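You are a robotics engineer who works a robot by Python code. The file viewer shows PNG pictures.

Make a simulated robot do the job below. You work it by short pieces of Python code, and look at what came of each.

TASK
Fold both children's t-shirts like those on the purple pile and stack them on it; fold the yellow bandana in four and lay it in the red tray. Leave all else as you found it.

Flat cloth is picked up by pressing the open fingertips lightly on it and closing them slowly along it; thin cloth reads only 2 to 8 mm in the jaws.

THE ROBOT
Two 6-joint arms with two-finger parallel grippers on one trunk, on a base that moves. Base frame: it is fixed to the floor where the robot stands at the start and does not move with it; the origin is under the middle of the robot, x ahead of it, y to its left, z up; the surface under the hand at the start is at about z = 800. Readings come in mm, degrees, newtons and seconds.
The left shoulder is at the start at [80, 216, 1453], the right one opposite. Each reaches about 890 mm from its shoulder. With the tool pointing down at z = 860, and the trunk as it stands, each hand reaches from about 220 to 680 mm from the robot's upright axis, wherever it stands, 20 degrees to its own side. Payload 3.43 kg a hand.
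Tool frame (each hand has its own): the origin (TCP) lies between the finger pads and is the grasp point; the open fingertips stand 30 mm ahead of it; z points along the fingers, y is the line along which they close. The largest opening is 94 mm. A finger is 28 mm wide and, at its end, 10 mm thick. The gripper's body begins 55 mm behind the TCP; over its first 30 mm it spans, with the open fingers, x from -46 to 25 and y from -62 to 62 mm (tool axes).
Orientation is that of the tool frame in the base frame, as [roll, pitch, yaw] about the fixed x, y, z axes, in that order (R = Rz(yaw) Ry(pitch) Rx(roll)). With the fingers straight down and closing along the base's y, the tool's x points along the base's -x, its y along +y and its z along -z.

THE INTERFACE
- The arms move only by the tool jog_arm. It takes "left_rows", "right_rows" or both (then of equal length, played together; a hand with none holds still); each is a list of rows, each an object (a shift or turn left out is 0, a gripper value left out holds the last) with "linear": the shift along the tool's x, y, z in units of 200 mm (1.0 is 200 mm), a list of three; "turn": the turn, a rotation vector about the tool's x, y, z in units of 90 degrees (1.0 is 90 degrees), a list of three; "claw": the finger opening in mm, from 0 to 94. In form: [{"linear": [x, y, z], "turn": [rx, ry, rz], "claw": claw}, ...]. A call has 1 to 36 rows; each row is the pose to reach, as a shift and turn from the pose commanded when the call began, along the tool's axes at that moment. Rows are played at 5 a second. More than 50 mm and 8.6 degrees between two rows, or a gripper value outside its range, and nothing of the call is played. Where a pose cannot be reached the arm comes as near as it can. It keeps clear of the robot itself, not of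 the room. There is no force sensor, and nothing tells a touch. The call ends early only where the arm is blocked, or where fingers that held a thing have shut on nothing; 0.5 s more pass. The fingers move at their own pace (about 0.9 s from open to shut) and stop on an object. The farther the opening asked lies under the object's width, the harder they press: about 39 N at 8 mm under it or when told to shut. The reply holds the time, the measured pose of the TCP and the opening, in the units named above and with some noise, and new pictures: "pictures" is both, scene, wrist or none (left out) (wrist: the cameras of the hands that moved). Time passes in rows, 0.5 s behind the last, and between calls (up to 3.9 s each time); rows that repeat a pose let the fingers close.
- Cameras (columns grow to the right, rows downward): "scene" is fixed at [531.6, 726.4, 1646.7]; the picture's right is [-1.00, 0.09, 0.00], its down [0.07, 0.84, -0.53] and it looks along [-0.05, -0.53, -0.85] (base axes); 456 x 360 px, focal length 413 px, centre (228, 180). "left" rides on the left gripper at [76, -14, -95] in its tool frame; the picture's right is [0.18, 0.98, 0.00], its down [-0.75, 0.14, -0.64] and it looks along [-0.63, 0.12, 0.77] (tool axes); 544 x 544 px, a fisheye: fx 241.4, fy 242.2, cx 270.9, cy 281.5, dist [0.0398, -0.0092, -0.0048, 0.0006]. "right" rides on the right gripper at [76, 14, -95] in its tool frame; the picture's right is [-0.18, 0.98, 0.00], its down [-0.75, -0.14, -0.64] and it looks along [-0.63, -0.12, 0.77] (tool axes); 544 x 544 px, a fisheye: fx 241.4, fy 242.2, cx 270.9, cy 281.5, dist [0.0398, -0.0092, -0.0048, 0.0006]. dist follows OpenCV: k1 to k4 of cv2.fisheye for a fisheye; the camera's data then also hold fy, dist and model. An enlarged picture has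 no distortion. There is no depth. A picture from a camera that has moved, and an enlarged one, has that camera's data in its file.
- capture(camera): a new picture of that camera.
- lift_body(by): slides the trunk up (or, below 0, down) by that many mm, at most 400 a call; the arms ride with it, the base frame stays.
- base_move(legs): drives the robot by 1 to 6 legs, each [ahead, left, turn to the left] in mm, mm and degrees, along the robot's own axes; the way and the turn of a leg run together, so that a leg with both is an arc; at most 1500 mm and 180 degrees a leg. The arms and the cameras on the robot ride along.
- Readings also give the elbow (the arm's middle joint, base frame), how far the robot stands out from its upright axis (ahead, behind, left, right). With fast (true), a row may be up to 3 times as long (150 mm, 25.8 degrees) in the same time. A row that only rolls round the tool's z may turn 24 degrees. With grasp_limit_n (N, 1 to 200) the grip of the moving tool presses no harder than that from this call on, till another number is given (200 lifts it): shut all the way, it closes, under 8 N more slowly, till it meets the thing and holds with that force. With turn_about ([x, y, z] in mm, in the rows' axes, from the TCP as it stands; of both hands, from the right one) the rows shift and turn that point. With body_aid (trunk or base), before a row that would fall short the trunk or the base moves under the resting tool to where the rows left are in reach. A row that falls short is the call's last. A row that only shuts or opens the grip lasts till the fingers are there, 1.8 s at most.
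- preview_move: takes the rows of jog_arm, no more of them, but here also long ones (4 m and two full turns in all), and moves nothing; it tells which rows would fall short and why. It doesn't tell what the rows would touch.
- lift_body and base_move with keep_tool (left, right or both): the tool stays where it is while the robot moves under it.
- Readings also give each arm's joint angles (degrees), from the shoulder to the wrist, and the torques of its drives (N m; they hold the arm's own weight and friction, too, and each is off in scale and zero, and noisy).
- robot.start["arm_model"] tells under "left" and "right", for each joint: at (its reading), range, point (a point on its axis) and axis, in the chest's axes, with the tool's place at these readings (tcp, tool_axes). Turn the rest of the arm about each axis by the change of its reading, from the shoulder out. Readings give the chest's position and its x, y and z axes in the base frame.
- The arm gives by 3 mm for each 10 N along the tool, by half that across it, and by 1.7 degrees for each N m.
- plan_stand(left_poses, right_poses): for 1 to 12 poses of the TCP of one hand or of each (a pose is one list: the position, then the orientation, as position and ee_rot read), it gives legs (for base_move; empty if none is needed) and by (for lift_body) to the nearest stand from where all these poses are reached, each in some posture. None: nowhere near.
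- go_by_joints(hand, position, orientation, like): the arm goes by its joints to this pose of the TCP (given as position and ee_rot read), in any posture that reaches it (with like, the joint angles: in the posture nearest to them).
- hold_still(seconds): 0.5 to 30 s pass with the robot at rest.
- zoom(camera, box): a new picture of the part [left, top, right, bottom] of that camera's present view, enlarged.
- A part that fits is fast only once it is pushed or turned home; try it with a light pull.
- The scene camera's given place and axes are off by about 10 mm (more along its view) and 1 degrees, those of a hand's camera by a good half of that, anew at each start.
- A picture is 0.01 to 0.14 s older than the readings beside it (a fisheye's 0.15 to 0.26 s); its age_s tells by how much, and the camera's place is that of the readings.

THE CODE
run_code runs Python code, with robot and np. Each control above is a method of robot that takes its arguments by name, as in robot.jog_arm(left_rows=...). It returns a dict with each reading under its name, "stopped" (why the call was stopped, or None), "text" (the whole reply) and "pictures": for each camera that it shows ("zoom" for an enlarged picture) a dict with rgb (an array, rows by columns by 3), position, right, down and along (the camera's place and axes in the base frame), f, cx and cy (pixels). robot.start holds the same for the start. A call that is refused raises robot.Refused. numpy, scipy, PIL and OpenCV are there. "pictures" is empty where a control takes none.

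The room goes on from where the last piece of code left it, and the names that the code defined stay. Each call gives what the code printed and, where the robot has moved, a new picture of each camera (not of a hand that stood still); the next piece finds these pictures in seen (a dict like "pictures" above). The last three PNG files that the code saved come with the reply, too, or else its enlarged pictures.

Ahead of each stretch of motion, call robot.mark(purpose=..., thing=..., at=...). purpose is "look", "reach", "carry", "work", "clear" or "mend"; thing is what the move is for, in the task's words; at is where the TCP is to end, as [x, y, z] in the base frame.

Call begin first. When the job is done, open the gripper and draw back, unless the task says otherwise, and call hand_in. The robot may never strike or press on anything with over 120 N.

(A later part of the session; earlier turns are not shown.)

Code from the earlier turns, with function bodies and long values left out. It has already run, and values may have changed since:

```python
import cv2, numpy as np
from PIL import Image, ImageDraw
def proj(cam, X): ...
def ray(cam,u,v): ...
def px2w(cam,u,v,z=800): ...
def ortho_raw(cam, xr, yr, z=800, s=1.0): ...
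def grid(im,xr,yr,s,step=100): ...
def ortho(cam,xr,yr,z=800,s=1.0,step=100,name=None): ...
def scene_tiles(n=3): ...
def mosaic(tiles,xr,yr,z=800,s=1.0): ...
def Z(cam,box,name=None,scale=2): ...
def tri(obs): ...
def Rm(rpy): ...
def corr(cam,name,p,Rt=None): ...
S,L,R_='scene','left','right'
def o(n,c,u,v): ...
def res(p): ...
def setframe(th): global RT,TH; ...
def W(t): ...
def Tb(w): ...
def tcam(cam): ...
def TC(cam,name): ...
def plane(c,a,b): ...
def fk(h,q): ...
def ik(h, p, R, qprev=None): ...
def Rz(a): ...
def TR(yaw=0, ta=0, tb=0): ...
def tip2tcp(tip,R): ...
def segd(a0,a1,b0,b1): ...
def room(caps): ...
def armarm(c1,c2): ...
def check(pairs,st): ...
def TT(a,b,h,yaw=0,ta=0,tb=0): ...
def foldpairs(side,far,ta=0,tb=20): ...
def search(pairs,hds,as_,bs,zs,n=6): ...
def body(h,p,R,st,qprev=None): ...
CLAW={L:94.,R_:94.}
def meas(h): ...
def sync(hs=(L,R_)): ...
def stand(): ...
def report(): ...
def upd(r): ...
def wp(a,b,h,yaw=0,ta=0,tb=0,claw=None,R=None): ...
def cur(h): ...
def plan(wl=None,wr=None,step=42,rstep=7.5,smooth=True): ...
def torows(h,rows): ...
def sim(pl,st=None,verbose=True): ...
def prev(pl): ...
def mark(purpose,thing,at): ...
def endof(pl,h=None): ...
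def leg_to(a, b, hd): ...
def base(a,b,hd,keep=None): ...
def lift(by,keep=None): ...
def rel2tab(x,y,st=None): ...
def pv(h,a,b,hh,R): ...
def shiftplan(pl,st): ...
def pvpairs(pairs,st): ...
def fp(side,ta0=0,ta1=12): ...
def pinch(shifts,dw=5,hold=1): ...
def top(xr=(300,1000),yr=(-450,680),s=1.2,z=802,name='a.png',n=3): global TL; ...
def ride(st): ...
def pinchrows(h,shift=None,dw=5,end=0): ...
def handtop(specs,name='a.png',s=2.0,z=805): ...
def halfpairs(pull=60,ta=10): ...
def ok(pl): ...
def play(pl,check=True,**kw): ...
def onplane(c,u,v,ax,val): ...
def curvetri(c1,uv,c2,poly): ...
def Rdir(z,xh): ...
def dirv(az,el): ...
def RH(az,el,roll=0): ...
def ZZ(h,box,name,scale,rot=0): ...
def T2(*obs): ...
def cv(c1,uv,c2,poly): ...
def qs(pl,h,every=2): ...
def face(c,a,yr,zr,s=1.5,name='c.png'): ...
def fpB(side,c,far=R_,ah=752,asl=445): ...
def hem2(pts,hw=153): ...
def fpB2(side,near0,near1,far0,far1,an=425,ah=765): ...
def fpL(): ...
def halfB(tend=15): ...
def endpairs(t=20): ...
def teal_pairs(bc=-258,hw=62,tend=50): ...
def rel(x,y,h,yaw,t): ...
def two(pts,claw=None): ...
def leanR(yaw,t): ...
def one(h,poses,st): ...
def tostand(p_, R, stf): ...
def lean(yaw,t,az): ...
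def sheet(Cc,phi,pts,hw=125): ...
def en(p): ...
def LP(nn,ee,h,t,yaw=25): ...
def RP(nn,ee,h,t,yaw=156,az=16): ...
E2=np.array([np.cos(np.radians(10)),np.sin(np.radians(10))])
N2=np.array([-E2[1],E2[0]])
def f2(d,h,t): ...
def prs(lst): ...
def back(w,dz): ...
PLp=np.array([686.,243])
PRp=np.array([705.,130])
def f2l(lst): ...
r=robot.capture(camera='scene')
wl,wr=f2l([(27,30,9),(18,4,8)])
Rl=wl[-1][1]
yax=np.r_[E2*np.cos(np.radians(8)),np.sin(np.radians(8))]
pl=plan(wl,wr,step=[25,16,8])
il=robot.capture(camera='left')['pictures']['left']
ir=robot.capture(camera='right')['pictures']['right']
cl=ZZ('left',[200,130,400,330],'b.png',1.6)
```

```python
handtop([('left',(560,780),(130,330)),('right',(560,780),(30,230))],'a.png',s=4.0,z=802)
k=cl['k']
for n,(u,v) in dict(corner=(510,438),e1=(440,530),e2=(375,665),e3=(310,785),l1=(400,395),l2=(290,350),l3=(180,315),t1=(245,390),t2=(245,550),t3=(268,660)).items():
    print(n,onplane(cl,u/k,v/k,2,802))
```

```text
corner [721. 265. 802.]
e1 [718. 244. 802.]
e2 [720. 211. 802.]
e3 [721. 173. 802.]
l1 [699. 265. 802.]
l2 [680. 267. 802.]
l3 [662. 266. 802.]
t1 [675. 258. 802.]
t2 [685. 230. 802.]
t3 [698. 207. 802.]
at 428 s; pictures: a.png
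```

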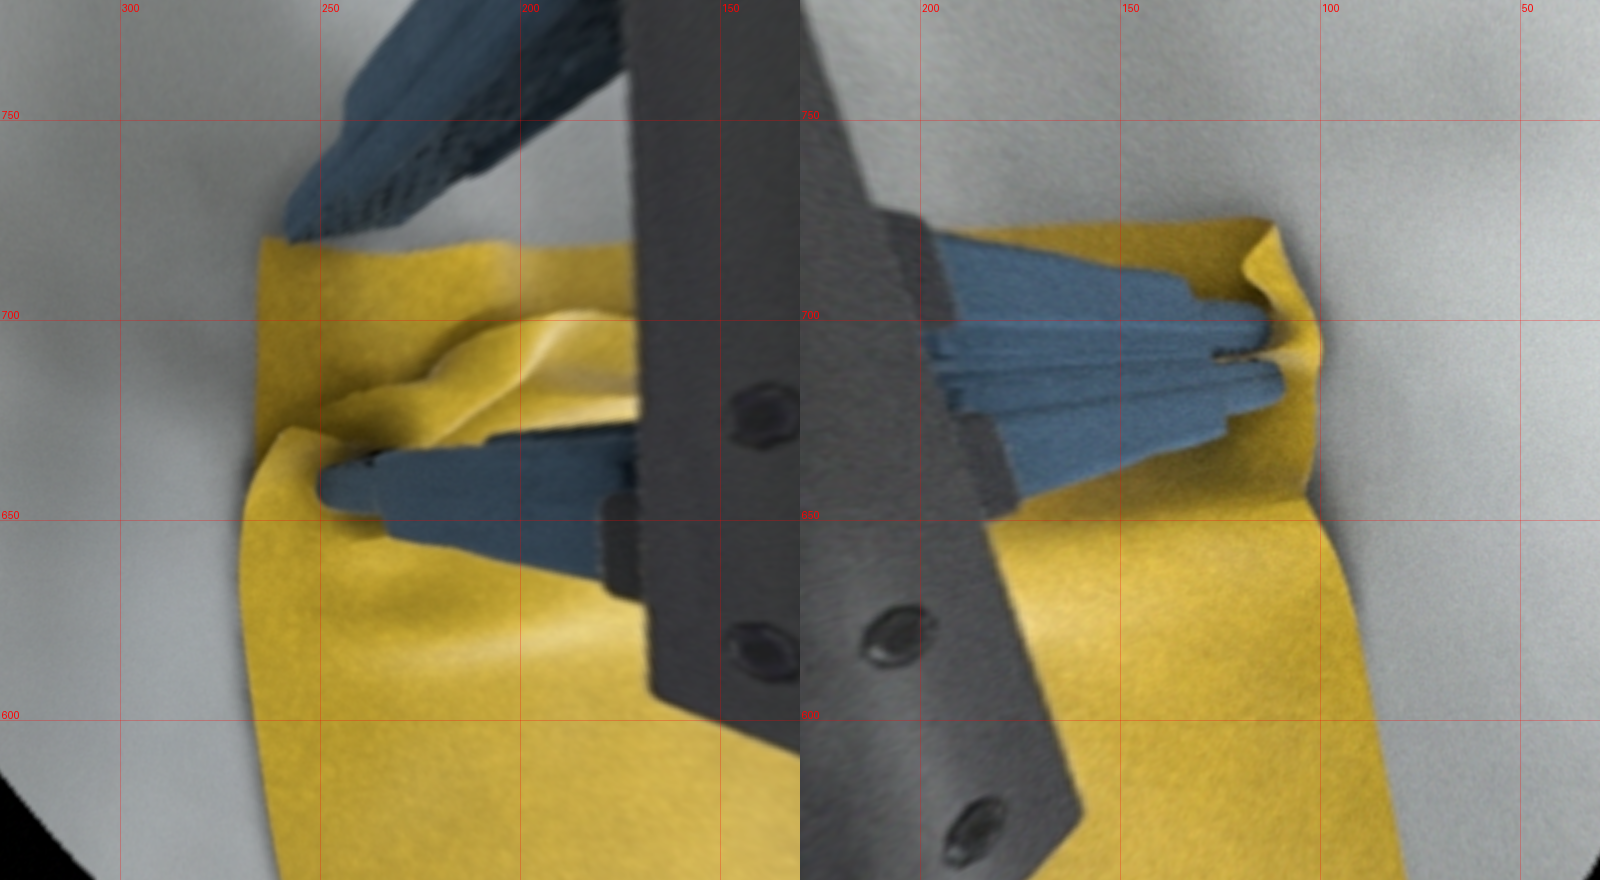

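```python
c=np.array([666.6,238.6])+21*E2
wl=[wp(*c,4,R=lean(-80,-2,10),claw=42),wp(*c,-2.2,R=lean(-80,-2,10),claw=42)]
pl=plan(wl,None,step=[10,4]); sim(pl)
mark('mend','yellow bandana',endof(pl,L))
play(pl); report()
pinch({L:np.r_[-E2,0]}); report()
cl=ZZ('left',[180,130,380,330],'b.png',1.6)
```

```text
4 rows {'reach': (23.7, 'left', 1, 'j6'), 'room': (95, 'left', 3, 'table/3'), 'arms': (24, 3), 'dq': (6.8, 'left', 1)}
t 428.7 stand [8.460e+01 1.096e+02 1.000e+00 1.367e+03] stopped None
  left tip [688.5 241.5 801.6] err [ 0.9 -0.8  4.8] ang 0.7 open 42.0 q [-10.0, 32.0, 0.0, 57.0, 0.0, -90.0, -71.0] tq [-1.67, 17.48, -1.25, 3.35, 0.02, -0.09, -0.07]
  right tip [686.5 126.3 803.9] err [-0.9 -0.5  0.9] ang 0.3 open 1.9 q [-24.0, 31.0, 0.0, 59.0, -2.0, -82.0, -75.0] tq [-0.44, 17.71, -0.41, 8.61, 0.15, 0.2, 0.19]
t 431.0 stand [8.5300e+01 1.0960e+02 1.0000e+00 1.3668e+03] stopped None
  left tip [671.3 237.8 801.6] err [ 2.7 -1.2  4.8] ang 0.2 open 5.5 q [-11.0, 29.0, 0.0, 62.0, 1.0, -93.0, -70.0] tq [-1.94, 15.71, -1.37, 2.4, 0.19, -0.41, -0.13]
  right tip [686.9 126.3 803.7] err [-0.5 -0.5  0.7] ang 0.3 open 1.9 q [-24.0, 31.0, 0.0, 59.0, -2.0, -82.0, -75.0] tq [-0.41, 17.86, -0.12, 9.06, 0.12, 0.16, 0.13]
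at 431 s; pictures: scene, left, b.png
```

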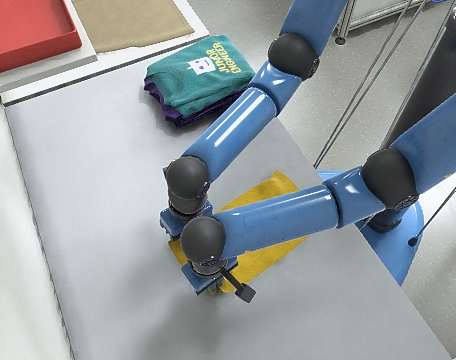

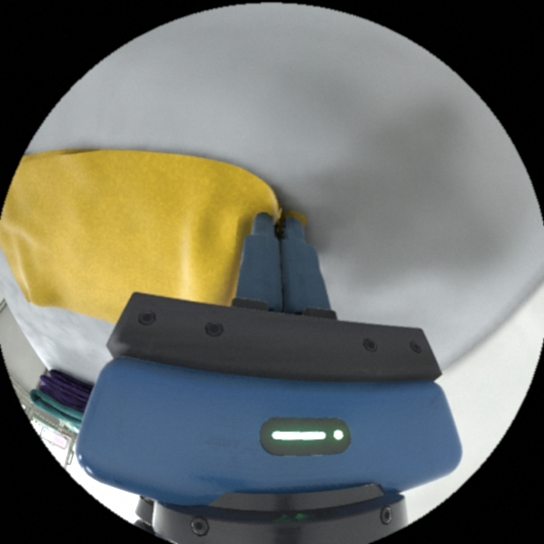

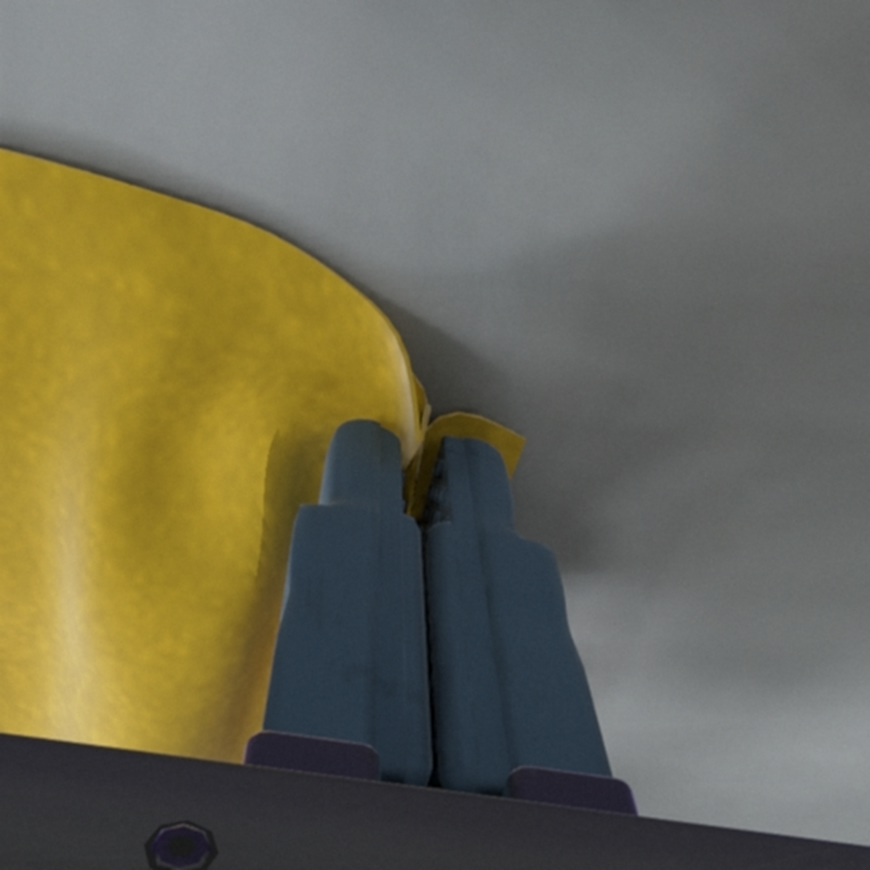

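```python
for tend in (20,26,32):
    wl,wr=f2l([(42,50,10),(90,94,20),(142,106,28),(200,82,max(tend,26)),(245,38,tend),(260,16,tend)])
    pl=plan(wl,wr,step=[22,28,30,30,26,14]); sim(pl); print(ok(pl))
```

```text
16 rows {'reach': (15.9, 'right', 15, 'j1'), 'room': (104, 'right', 15, 'table/3'), 'arms': (24, 0), 'dq': (9.0, 'left', 1)}
True
16 rows {'reach': (13.2, 'right', 15, 'j1'), 'room': (97, 'left', 15, 'table/3'), 'arms': (24, 0), 'dq': (9.0, 'left', 1)}
True
16 rows {'reach': (9.2, 'left', 15, 'j1'), 'room': (89, 'left', 15, 'table/3'), 'arms': (24, 0), 'dq': (9.0, 'left', 1)}
True
at 431 s; pictures: scene
```

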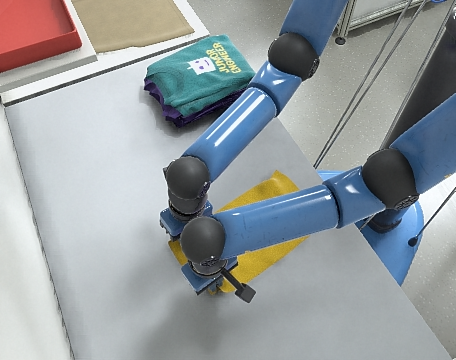

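```python
wl,wr=f2l([(42,50,10),(90,94,20),(142,106,28),(200,82,30),(240,44,30),(254,22,30)])
pl=plan(wl,wr,step=[22,28,30,30,26,14]); sim(pl)
mark('work','yellow bandana',endof(pl,L))
play(pl); report()
il=robot.capture(camera='left')['pictures']['left']; ir=robot.capture(camera='right')['pictures']['right']
Image.fromarray(np.hstack([il['rgb'],ir['rgb']])).resize((1632,816),Image.LANCZOS).save('h.png')
top((300,700),(-50,350),2.2,802,'a.png')
handtop([('left',(330,620),(110,310)),('right',(330,620),(0,200))],'b.png',s=3.2,z=802)
```

```text
16 rows {'reach': (12.0, 'left', 15, 'j1'), 'room': (98, 'left', 15, 'table/3'), 'arms': (24, 0), 'dq': (9.0, 'left', 1)}
t 434.8 stand [8.6000e+01 1.0980e+02 1.0000e+00 1.3668e+03] stopped None
  left tip [435.7 198.2 821.3] err [-0.1 -0.7  0.3] ang 0.1 open 2.7 q [-44.0, -22.0, 0.0, 120.0, -24.0, -80.0, -36.0] tq [-0.83, 1.29, -0.82, 5.03, -0.42, 0.24, -0.15]
  right tip [454.7  85.1 820.4] err [-0.2 -1.  -0.6] ang 0.3 open 1.9 q [-44.0, -19.0, 0.0, 118.0, -17.0, -74.0, -54.0] tq [-0.56, 2.92, 0.21, 9.33, -0.18, 0.47, 0.23]
at 435 s; pictures: scene, right, left, h.png, a.png, b.png
```

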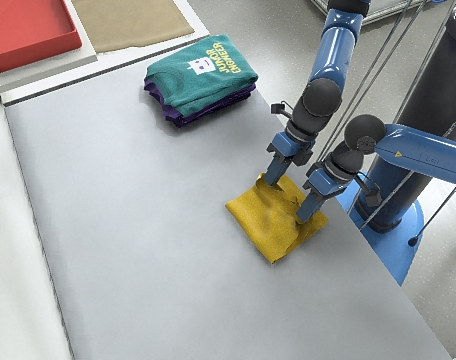

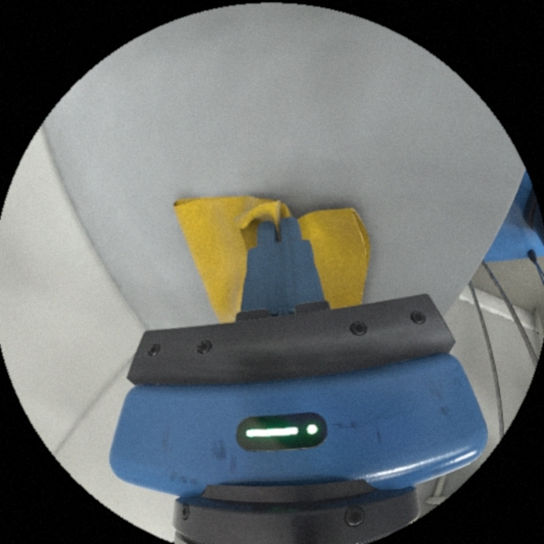

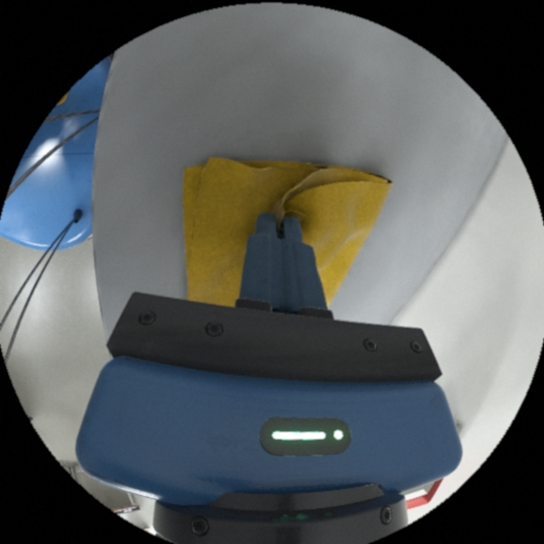

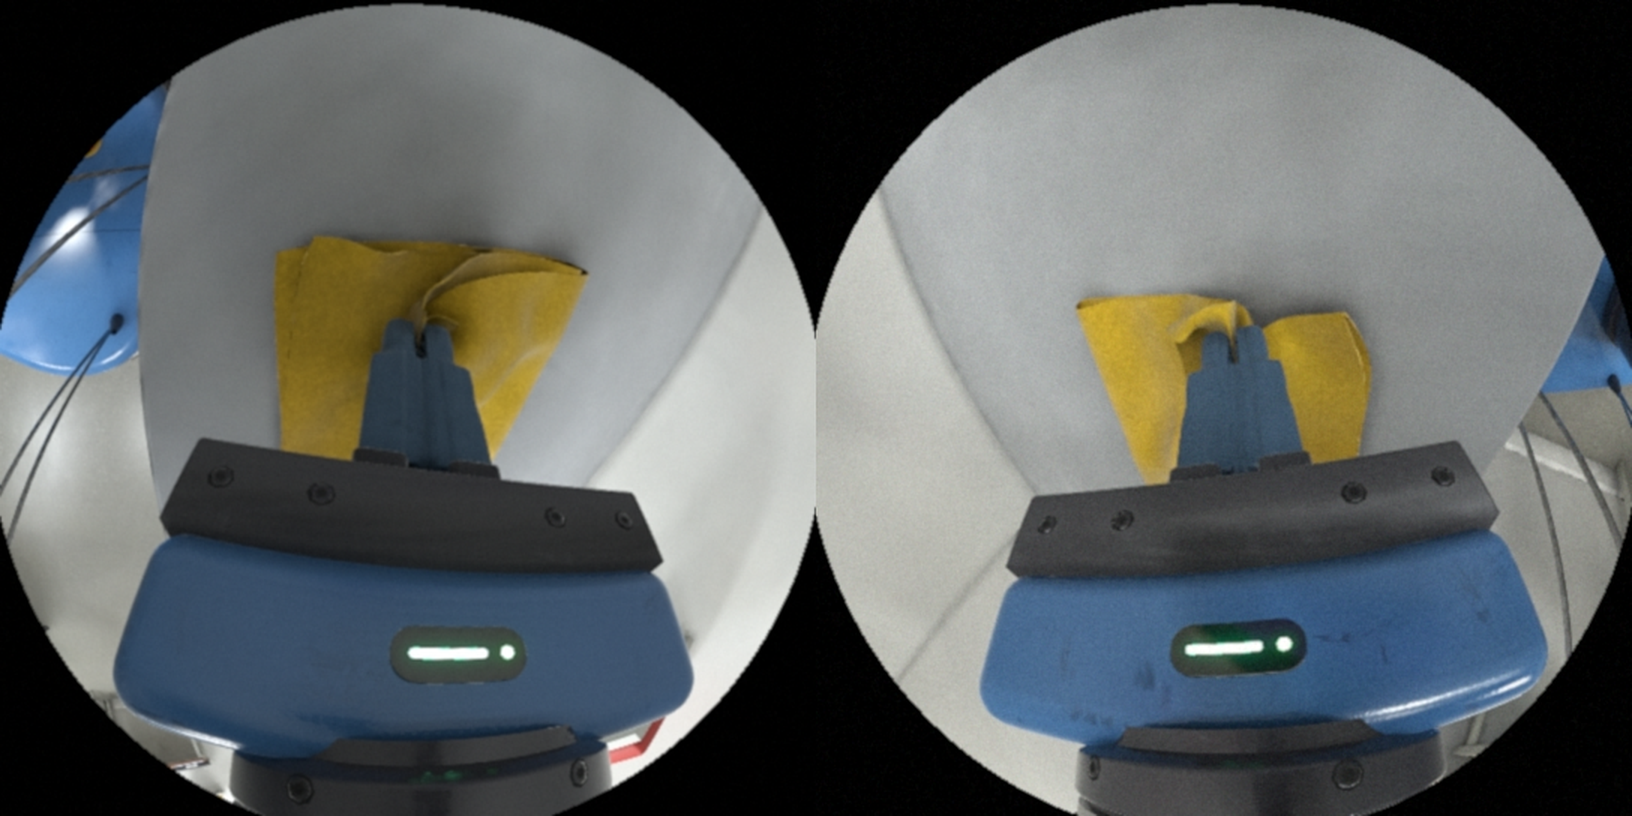

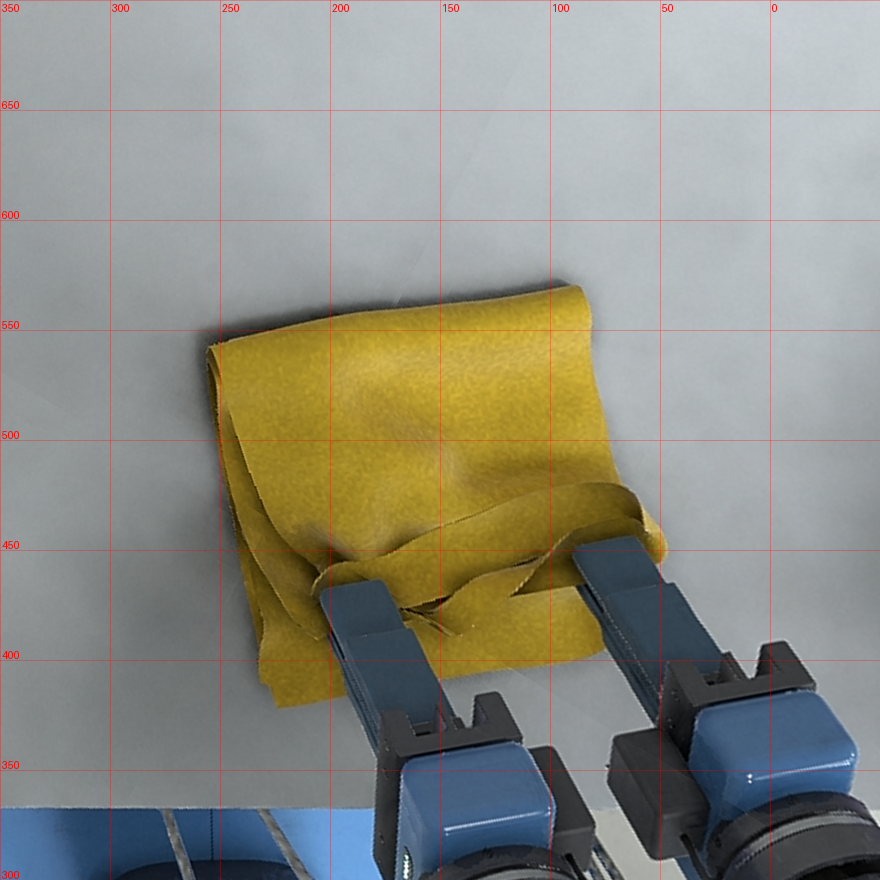

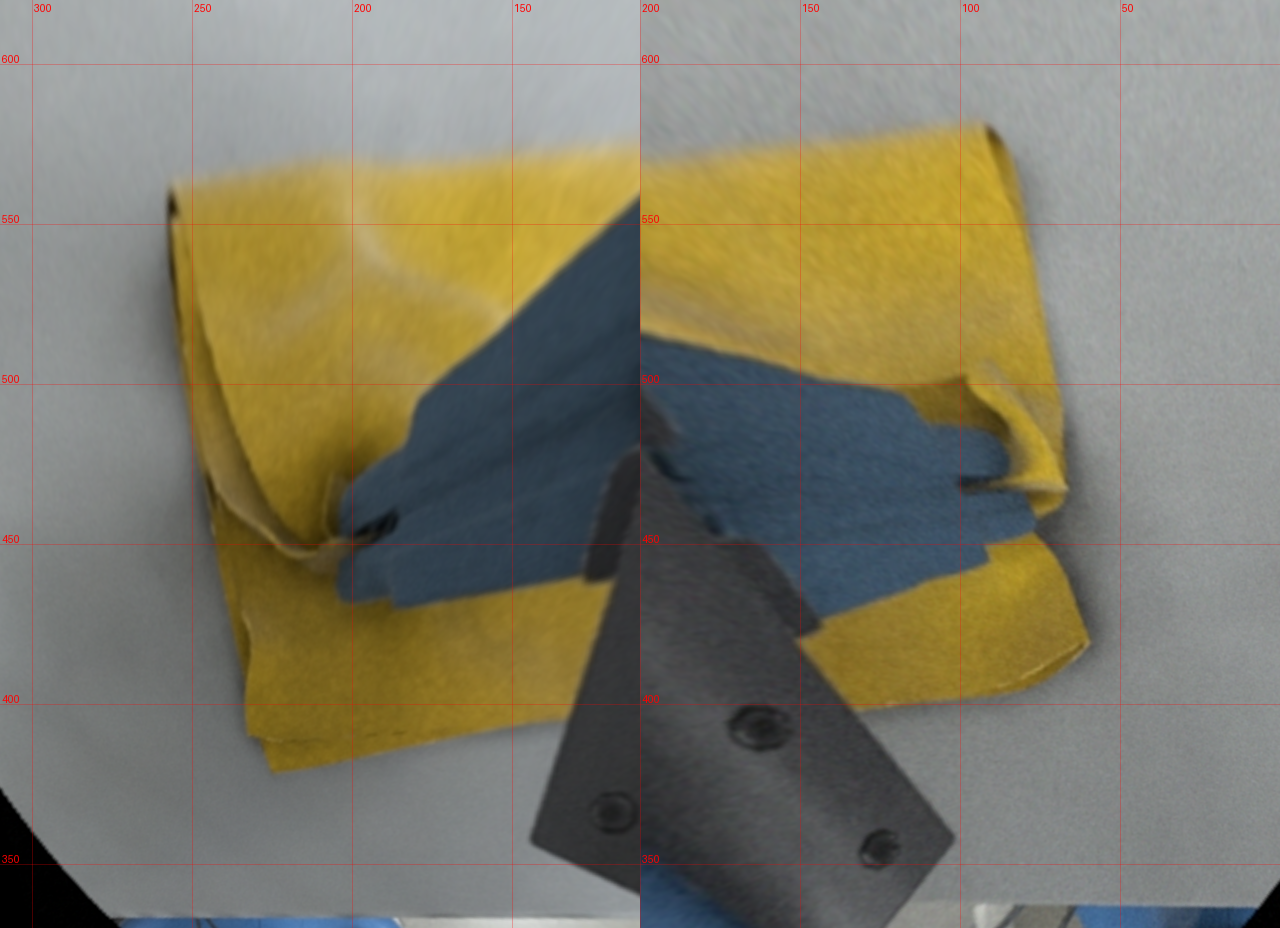

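```python
def f2s(d,h,t,sl,sr,claw=None):
    return (wp(*(PLp-d*E2+sl*N2),h,R=lean(-80,t,10),claw=claw),wp(*(PRp-d*E2+sr*N2),h,R=lean(100,t,10),claw=claw))
w=[f2s(259,11,30,10,5,0),f2s(264,15,24,10,5,26),f2s(264,15,24,10,5,26)]
pl=plan([a for a,b in w],[b for a,b in w],step=[8,3,10]); sim(pl); print([round(x[2]) for x in pl[L]])
mark('work','yellow bandana',endof(pl,L))
play(pl); report()
il=robot.capture(camera='left')['pictures']['left']; ir=robot.capture(camera='right')['pictures']['right']
top((300,700),(-50,350),2.2,802,'a.png')
cl=ZZ('left',[170,130,410,330],'b.png',1.5); cr=ZZ('right',[160,140,400,340],'c.png',1.5)
```

```text
6 rows {'reach': (10.3, 'right', 1, 'j1'), 'room': (87, 'left', 1, 'table/3'), 'arms': (28, 0), 'dq': (2.5, 'right', 3)}
[0, 0, 9, 17, 26, 26]
t 436.5 stand [8.6500e+01 1.0980e+02 1.0000e+00 1.3668e+03] stopped None
  left tip [424.3 206.2 814.2] err [ 0.1 -0.7  0.2] ang 0.2 open 25.8 q [-40.0, -22.0, 0.0, 121.0, -18.0, -83.0, -41.0] tq [-1.61, 2.26, -0.91, 5.86, -0.23, 0.45, -0.15]
  right tip [444.6  89.1 814.2] err [ 0.3 -0.2  0.1] ang 0.4 open 26.2 q [-43.0, -17.0, 0.0, 117.0, -14.0, -80.0, -56.0] tq [-0.8, 4.12, 0.18, 8.82, -0.05, 0.42, 0.22]
at 437 s; pictures: scene, right, left, a.png, b.png, c.png
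```

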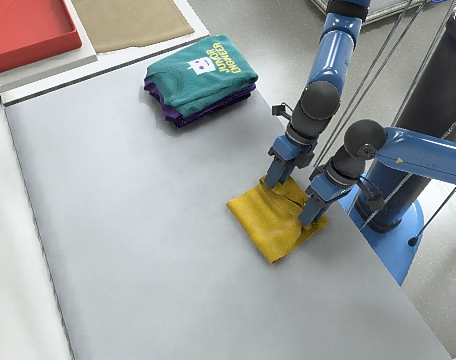

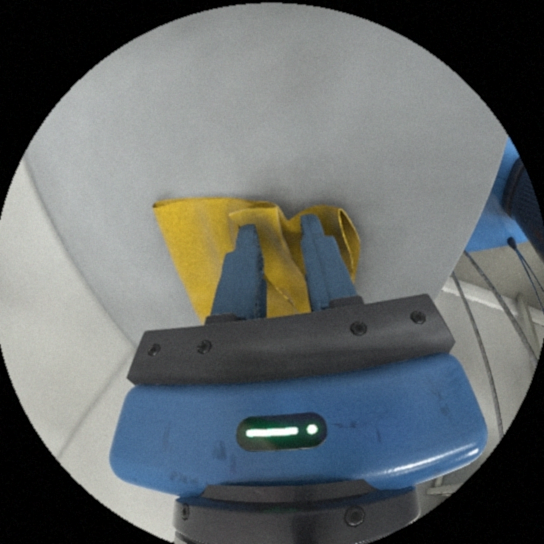

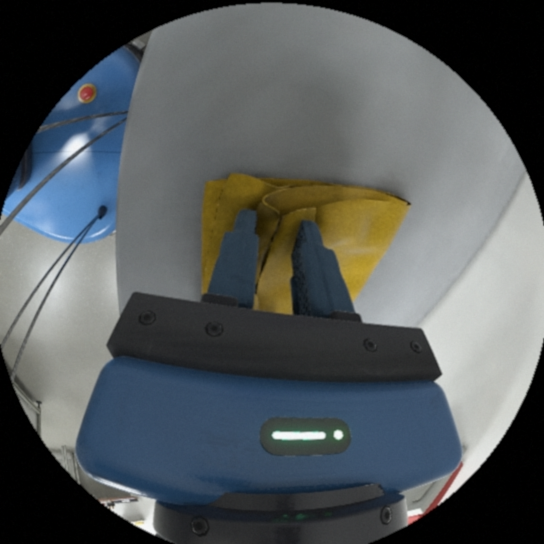

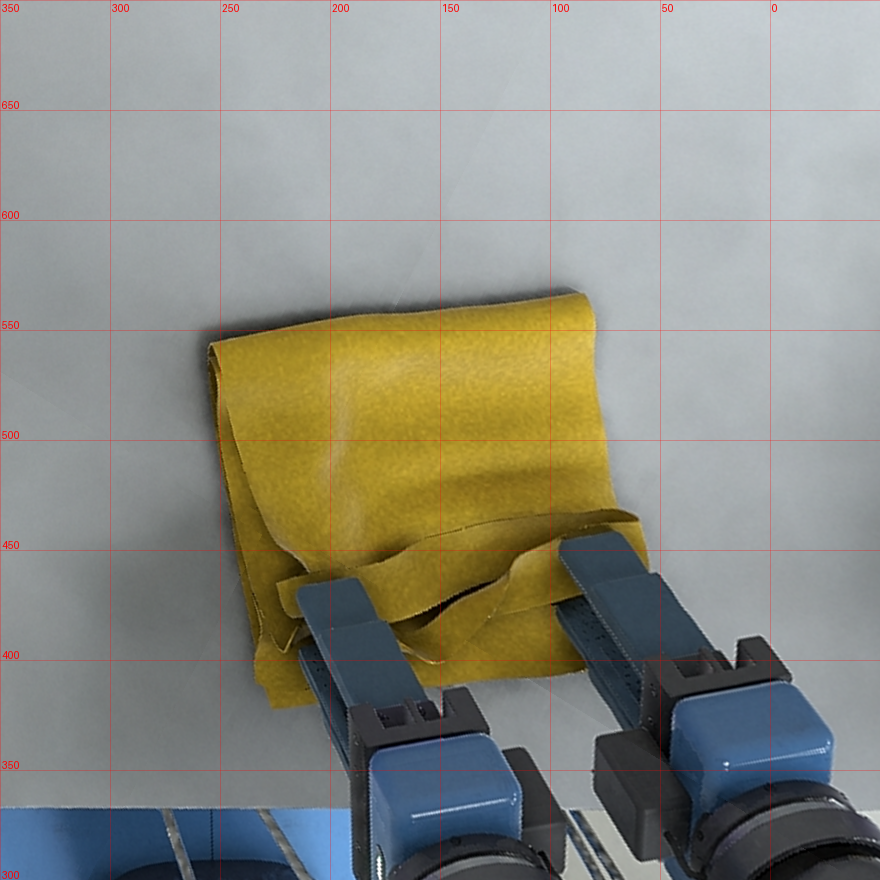

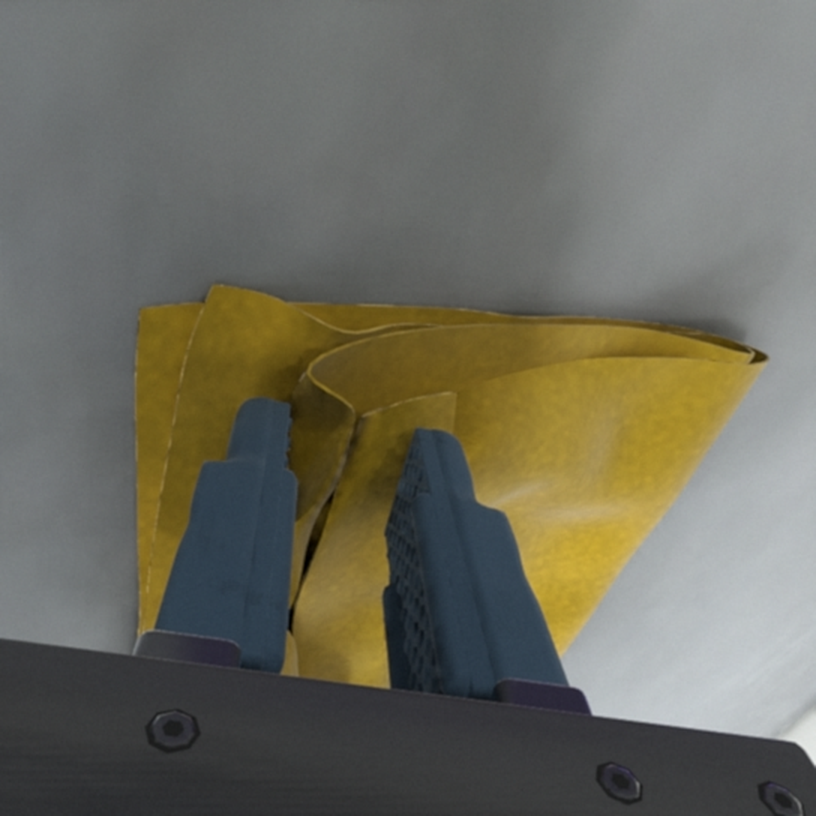

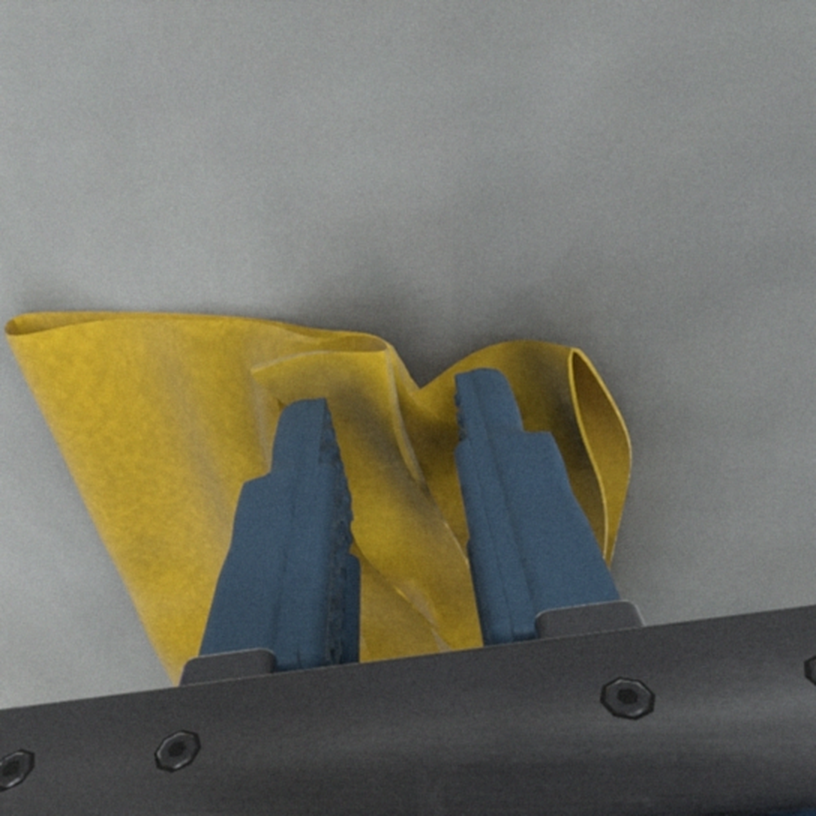

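```python
w=[f2s(262,32,18,10,5,26),f2s(235,48,8,8,6,26)]
pl=plan([a for a,b in w],[b for a,b in w],step=[12,18]); sim(pl)
mark('clear','yellow bandana',endof(pl,L))
play(pl); report()
top((300,700),(-50,350),2.2,802,'a.png')
cl=ZZ('left',[150,150,390,350],'b.png',1.5); cr=ZZ('right',[180,160,420,360],'c.png',1.5)
```

```text
5 rows {'reach': (11.1, 'left', 4, 'j6'), 'room': (111, 'right', 0, 'table/3'), 'arms': (27, 4), 'dq': (4.8, 'right', 2)}
t 438.1 stand [8.6000e+01 1.0990e+02 1.0000e+00 1.3668e+03] stopped None
  left tip [453.  209.6 847.6] err [-0.3 -0.5  0.6] ang 0.2 open 25.8 q [-26.0, -10.0, 0.0, 120.0, -5.0, -104.0, -56.0] tq [-1.36, 8.42, -1.16, 5.24, -0.04, 0.4, -0.13]
  right tip [472.5  94.2 847.1] err [-0.1 -0.8  0.1] ang 0.2 open 26.2 q [-35.0, -2.0, 0.0, 113.0, -4.0, -103.0, -66.0] tq [-1.46, 7.78, 0.36, 9.0, 0.0, 0.18, 0.19]
at 438 s; pictures: scene, right, left, a.png, b.png, c.png
```

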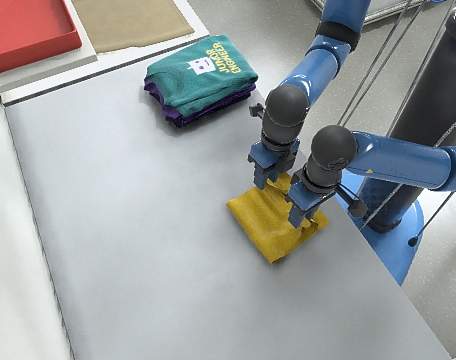

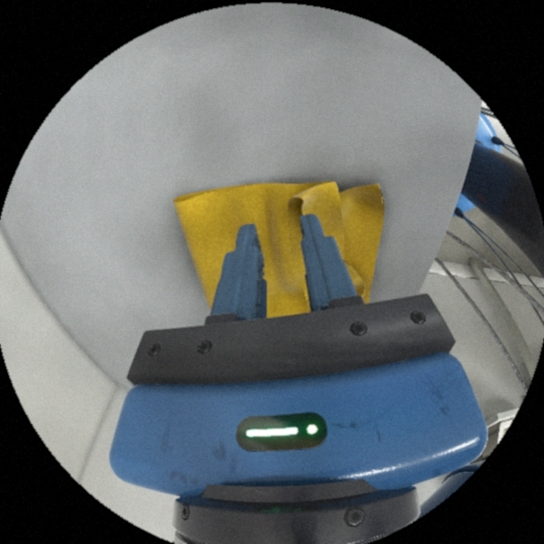

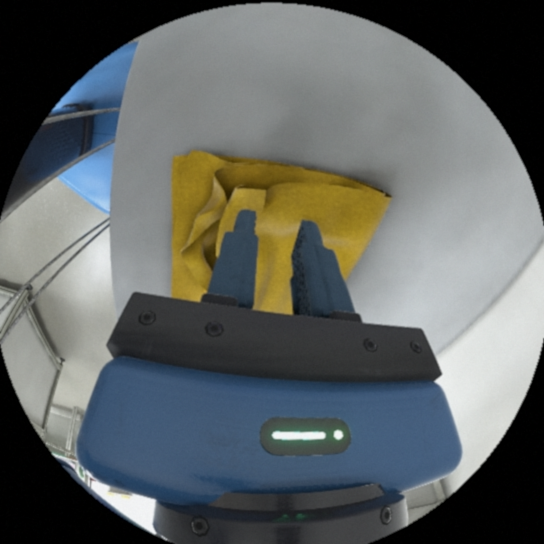

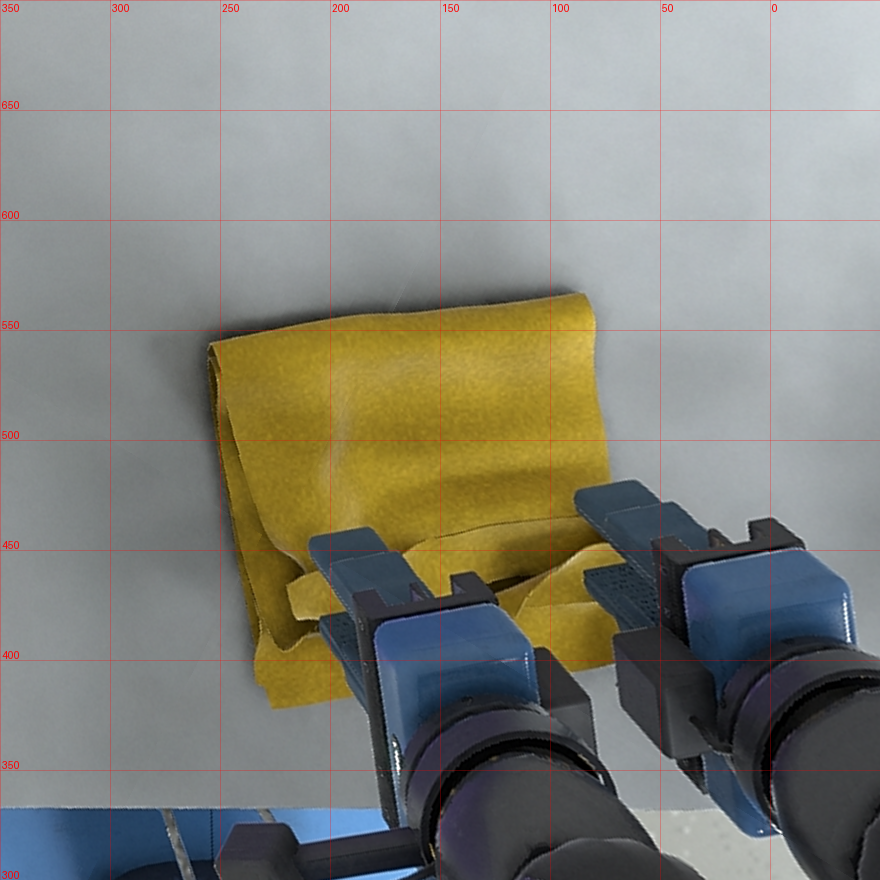

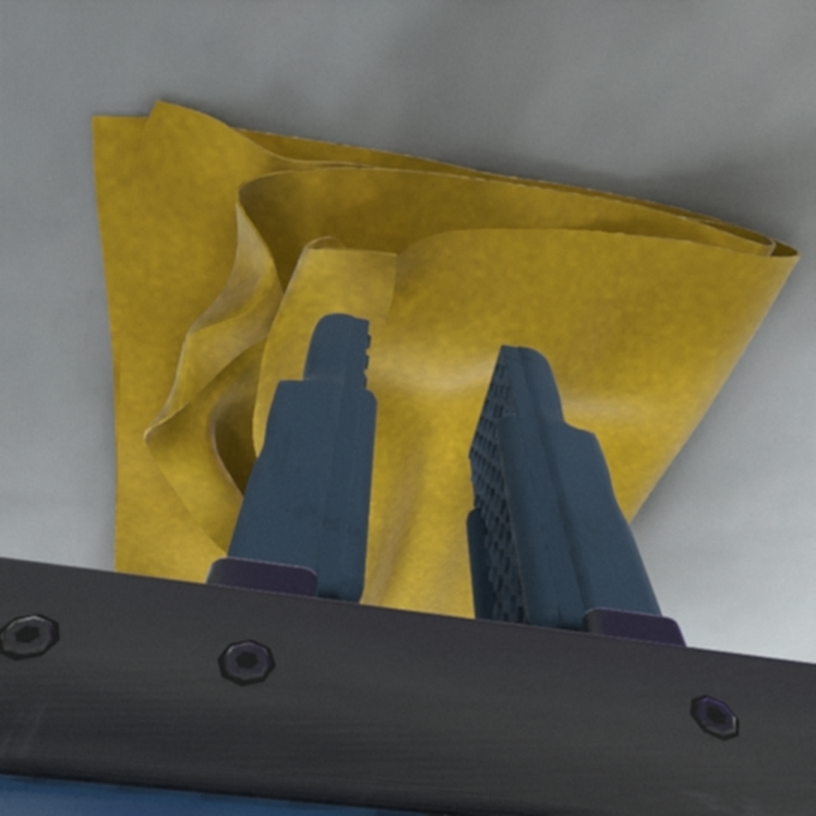

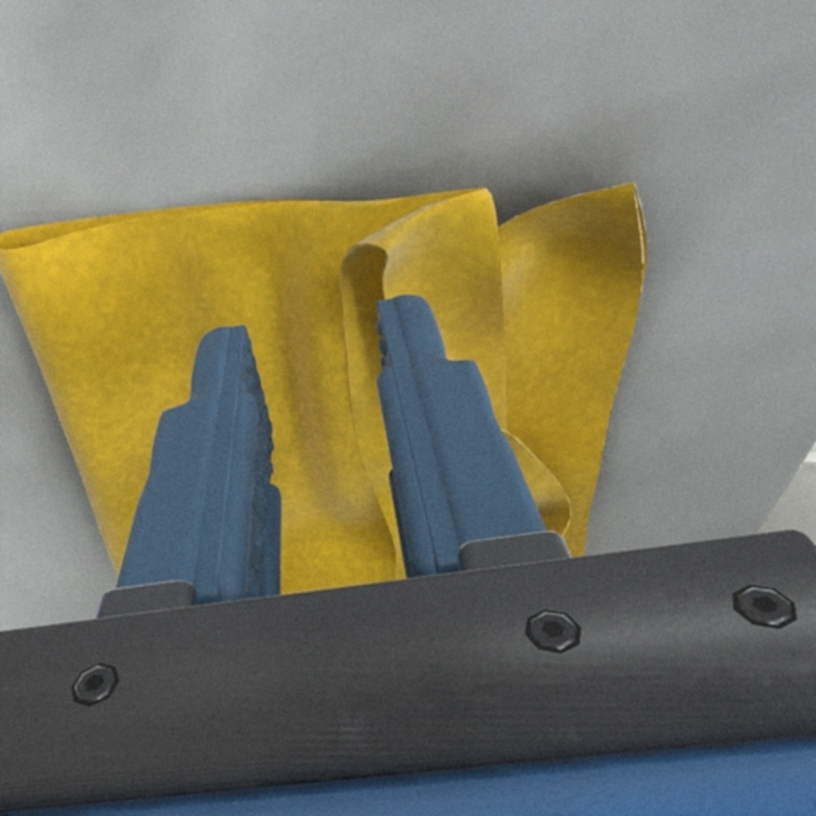

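```python
cs=ZZ('scene',[250,165,340,255],'s.png',2.6)
cl=ZZ('left',[160,140,320,300],'b.png',1.7); cr=ZZ('right',[250,160,410,320],'c.png',1.7)
print(Image.open('s.png').size)
```

```text
(1185, 936)
at 438 s; pictures: s.png, b.png, c.png
```

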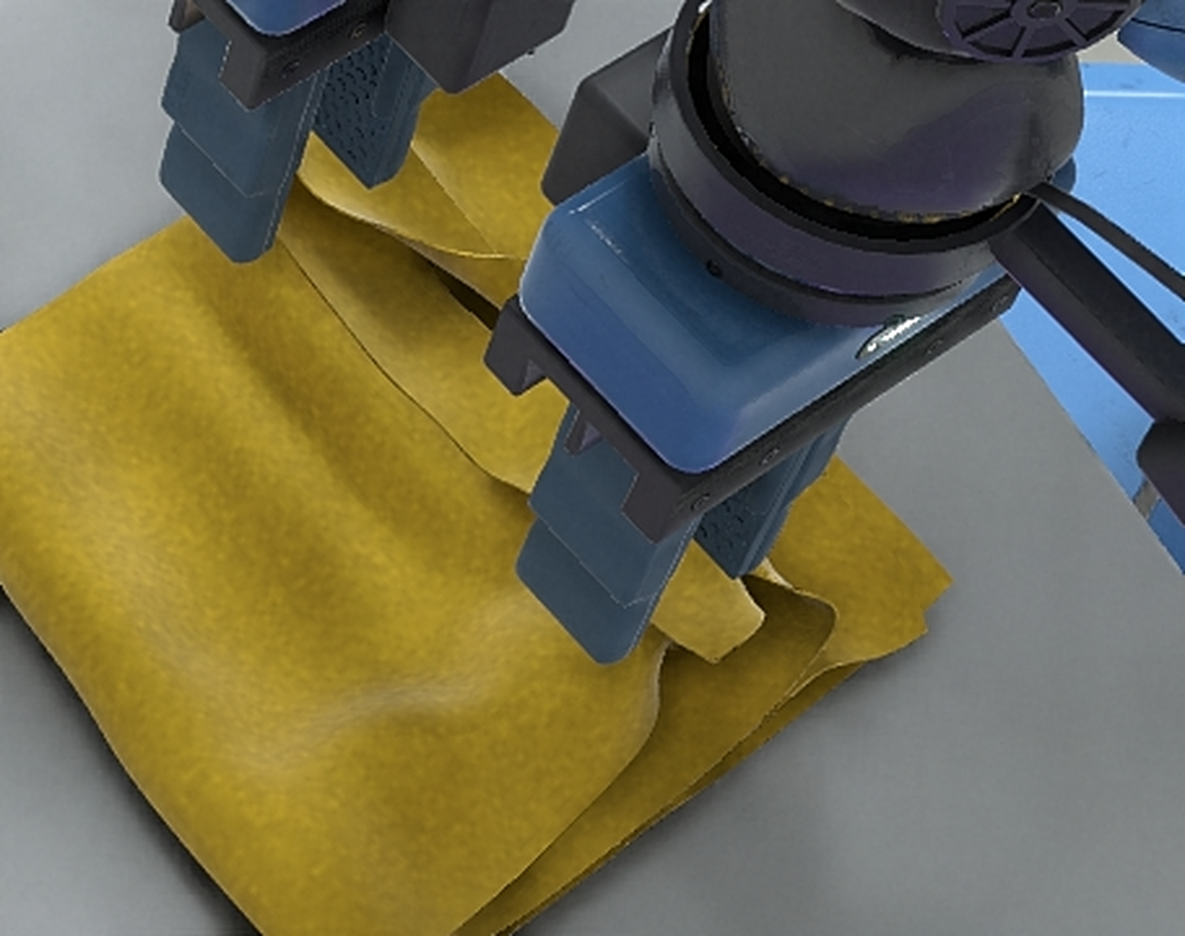

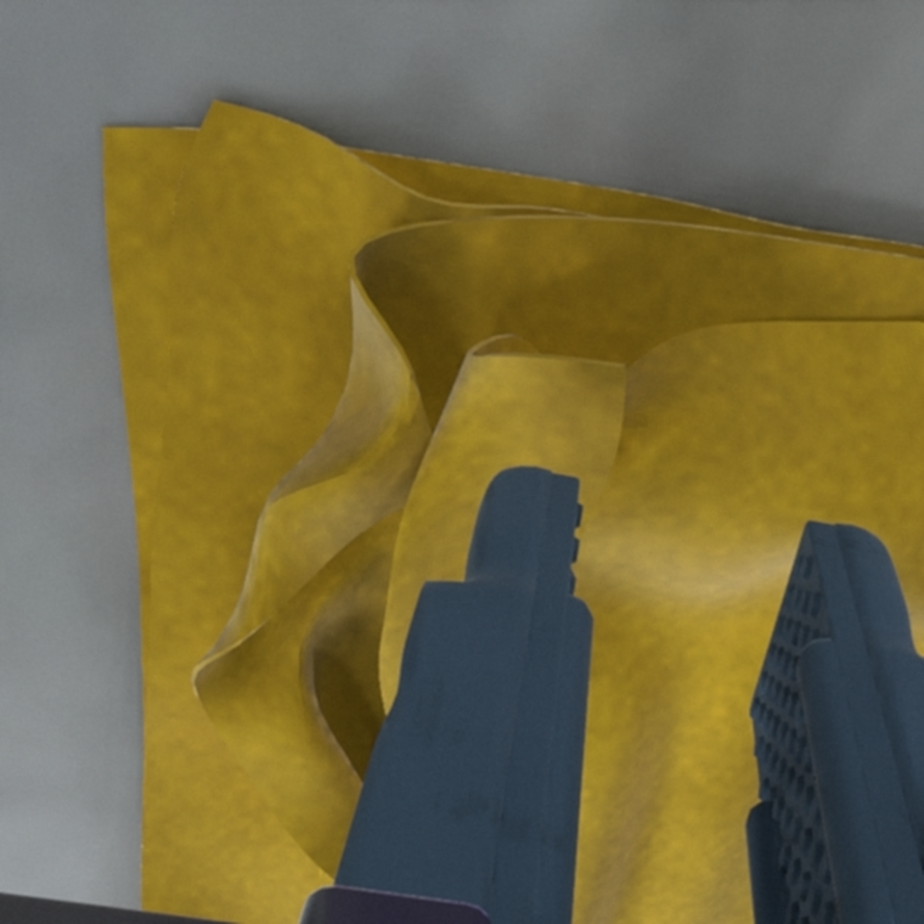

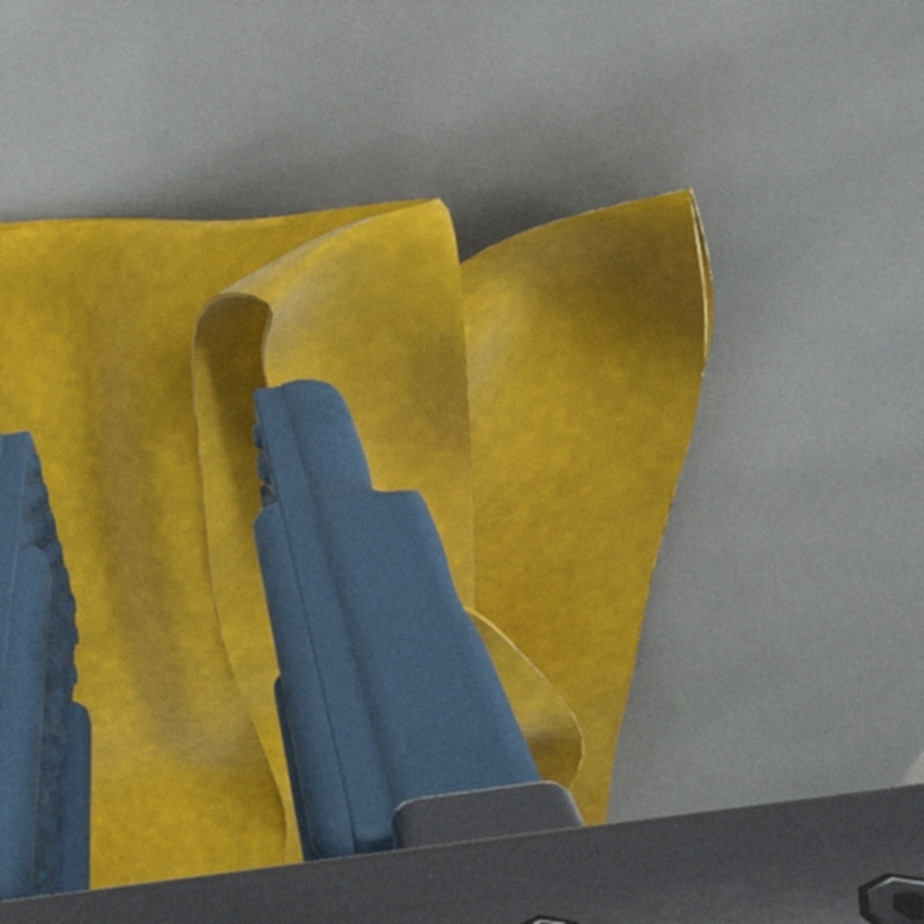

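```python
print('ref corner low',T2((cs,952,580),(cl,103,127)))
print('ref corner 2',T2((cs,927,631),(cl,214,99)))
print('hem corner',T2((cs,717,662),(cl,626,364)))
print('hem fold',T2((cs,764,616),(cl,470,352)))
print('inner fold',T2((cs,836,612),(cl,356,262)))
se=[(283,245),(340,320),(400,390),(450,435),(490,475),(525,492)]
for uv in [(195,380),(203,480),(215,610),(250,725)]: print('edge',uv,cv(cr,uv,cs,se))
si=[(300,178),(330,207),(400,235),(460,252),(520,258)]
for uv in [(480,615),(545,680),(582,750)]: print('inner edge',uv,cv(cr,uv,cs,si))
for uv in [(240,293),(200,320),(268,310),(440,200),(470,450),(692,190)]: print(uv,[onplane(cr,uv[0]/cr['k'],uv[1]/cr['k'],2,z).tolist() for z in(805,815,825)])
sl=[(668,643),(658,700),(640,750),(560,830),(480,905)]
for uv in [(660,345),(740,322),(900,318)]: print('outer left edge',uv,cv(cl,uv,cs,sl))
```

```text
ref corner low (array([377.4, 226.8, 800.9]), array([0.4, 0.4]))
ref corner 2 (array([389.4, 234.6, 802. ]), array([0.3, 0.3]))
hem corner (array([442.3, 227.8, 825.2]), array([0.2, 0.2]))
hem fold (array([424.6, 220.5, 816.9]), array([0.1, 0.1]))
inner fold (array([408.8, 225.3, 812.8]), array([0.1, 0.1]))
edge (195, 380) (array([470.2,  92.5, 810.1]), np.float64(2.2))
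edge (203, 480) (array([469.9, 104.3, 817.3]), np.float64(0.1))
edge (215, 610) (array([466.7, 129.7, 815.9]), np.float64(0.0))
edge (250, 725) (array([459.1, 157.3, 813.1]), np.float64(0.0))
inner edge (480, 615) (array([425.5, 124. , 819.4]), np.float64(0.9))
inner edge (545, 680) (array([422.2, 127.1, 828.1]), np.float64(7.3))
inner edge (582, 750) (array([421.7, 130.6, 838.3]), np.float64(11.5))
(240, 293) [[466.0, 80.0, 805.0], [466.0, 76.0, 815.0], [466.0, 72.0, 825.0]]
(200, 320) [[472.0, 84.0, 805.0], [471.0, 80.0, 815.0], [471.0, 76.0, 825.0]]
(268, 310) [[462.0, 82.0, 805.0], [462.0, 78.0, 815.0], [462.0, 74.0, 825.0]]
(440, 200) [[440.0, 66.0, 805.0], [441.0, 63.0, 815.0], [442.0, 60.0, 825.0]]
(470, 450) [[429.0, 103.0, 805.0], [431.0, 98.0, 815.0], [433.0, 93.0, 825.0]]
(692, 190) [[408.0, 64.0, 805.0], [411.0, 61.0, 815.0], [414.0, 58.0, 825.0]]
outer left edge (660, 345) (array([452. , 224.6, 801.1]), np.float64(0.1))
outer left edge (740, 322) (array([462.6, 230.9, 799. ]), np.float64(0.0))
outer left edge (900, 318) (array([489. , 237.5, 790.8]), np.float64(0.0))
at 438 s; pictures: none, as the robot has not moved
```

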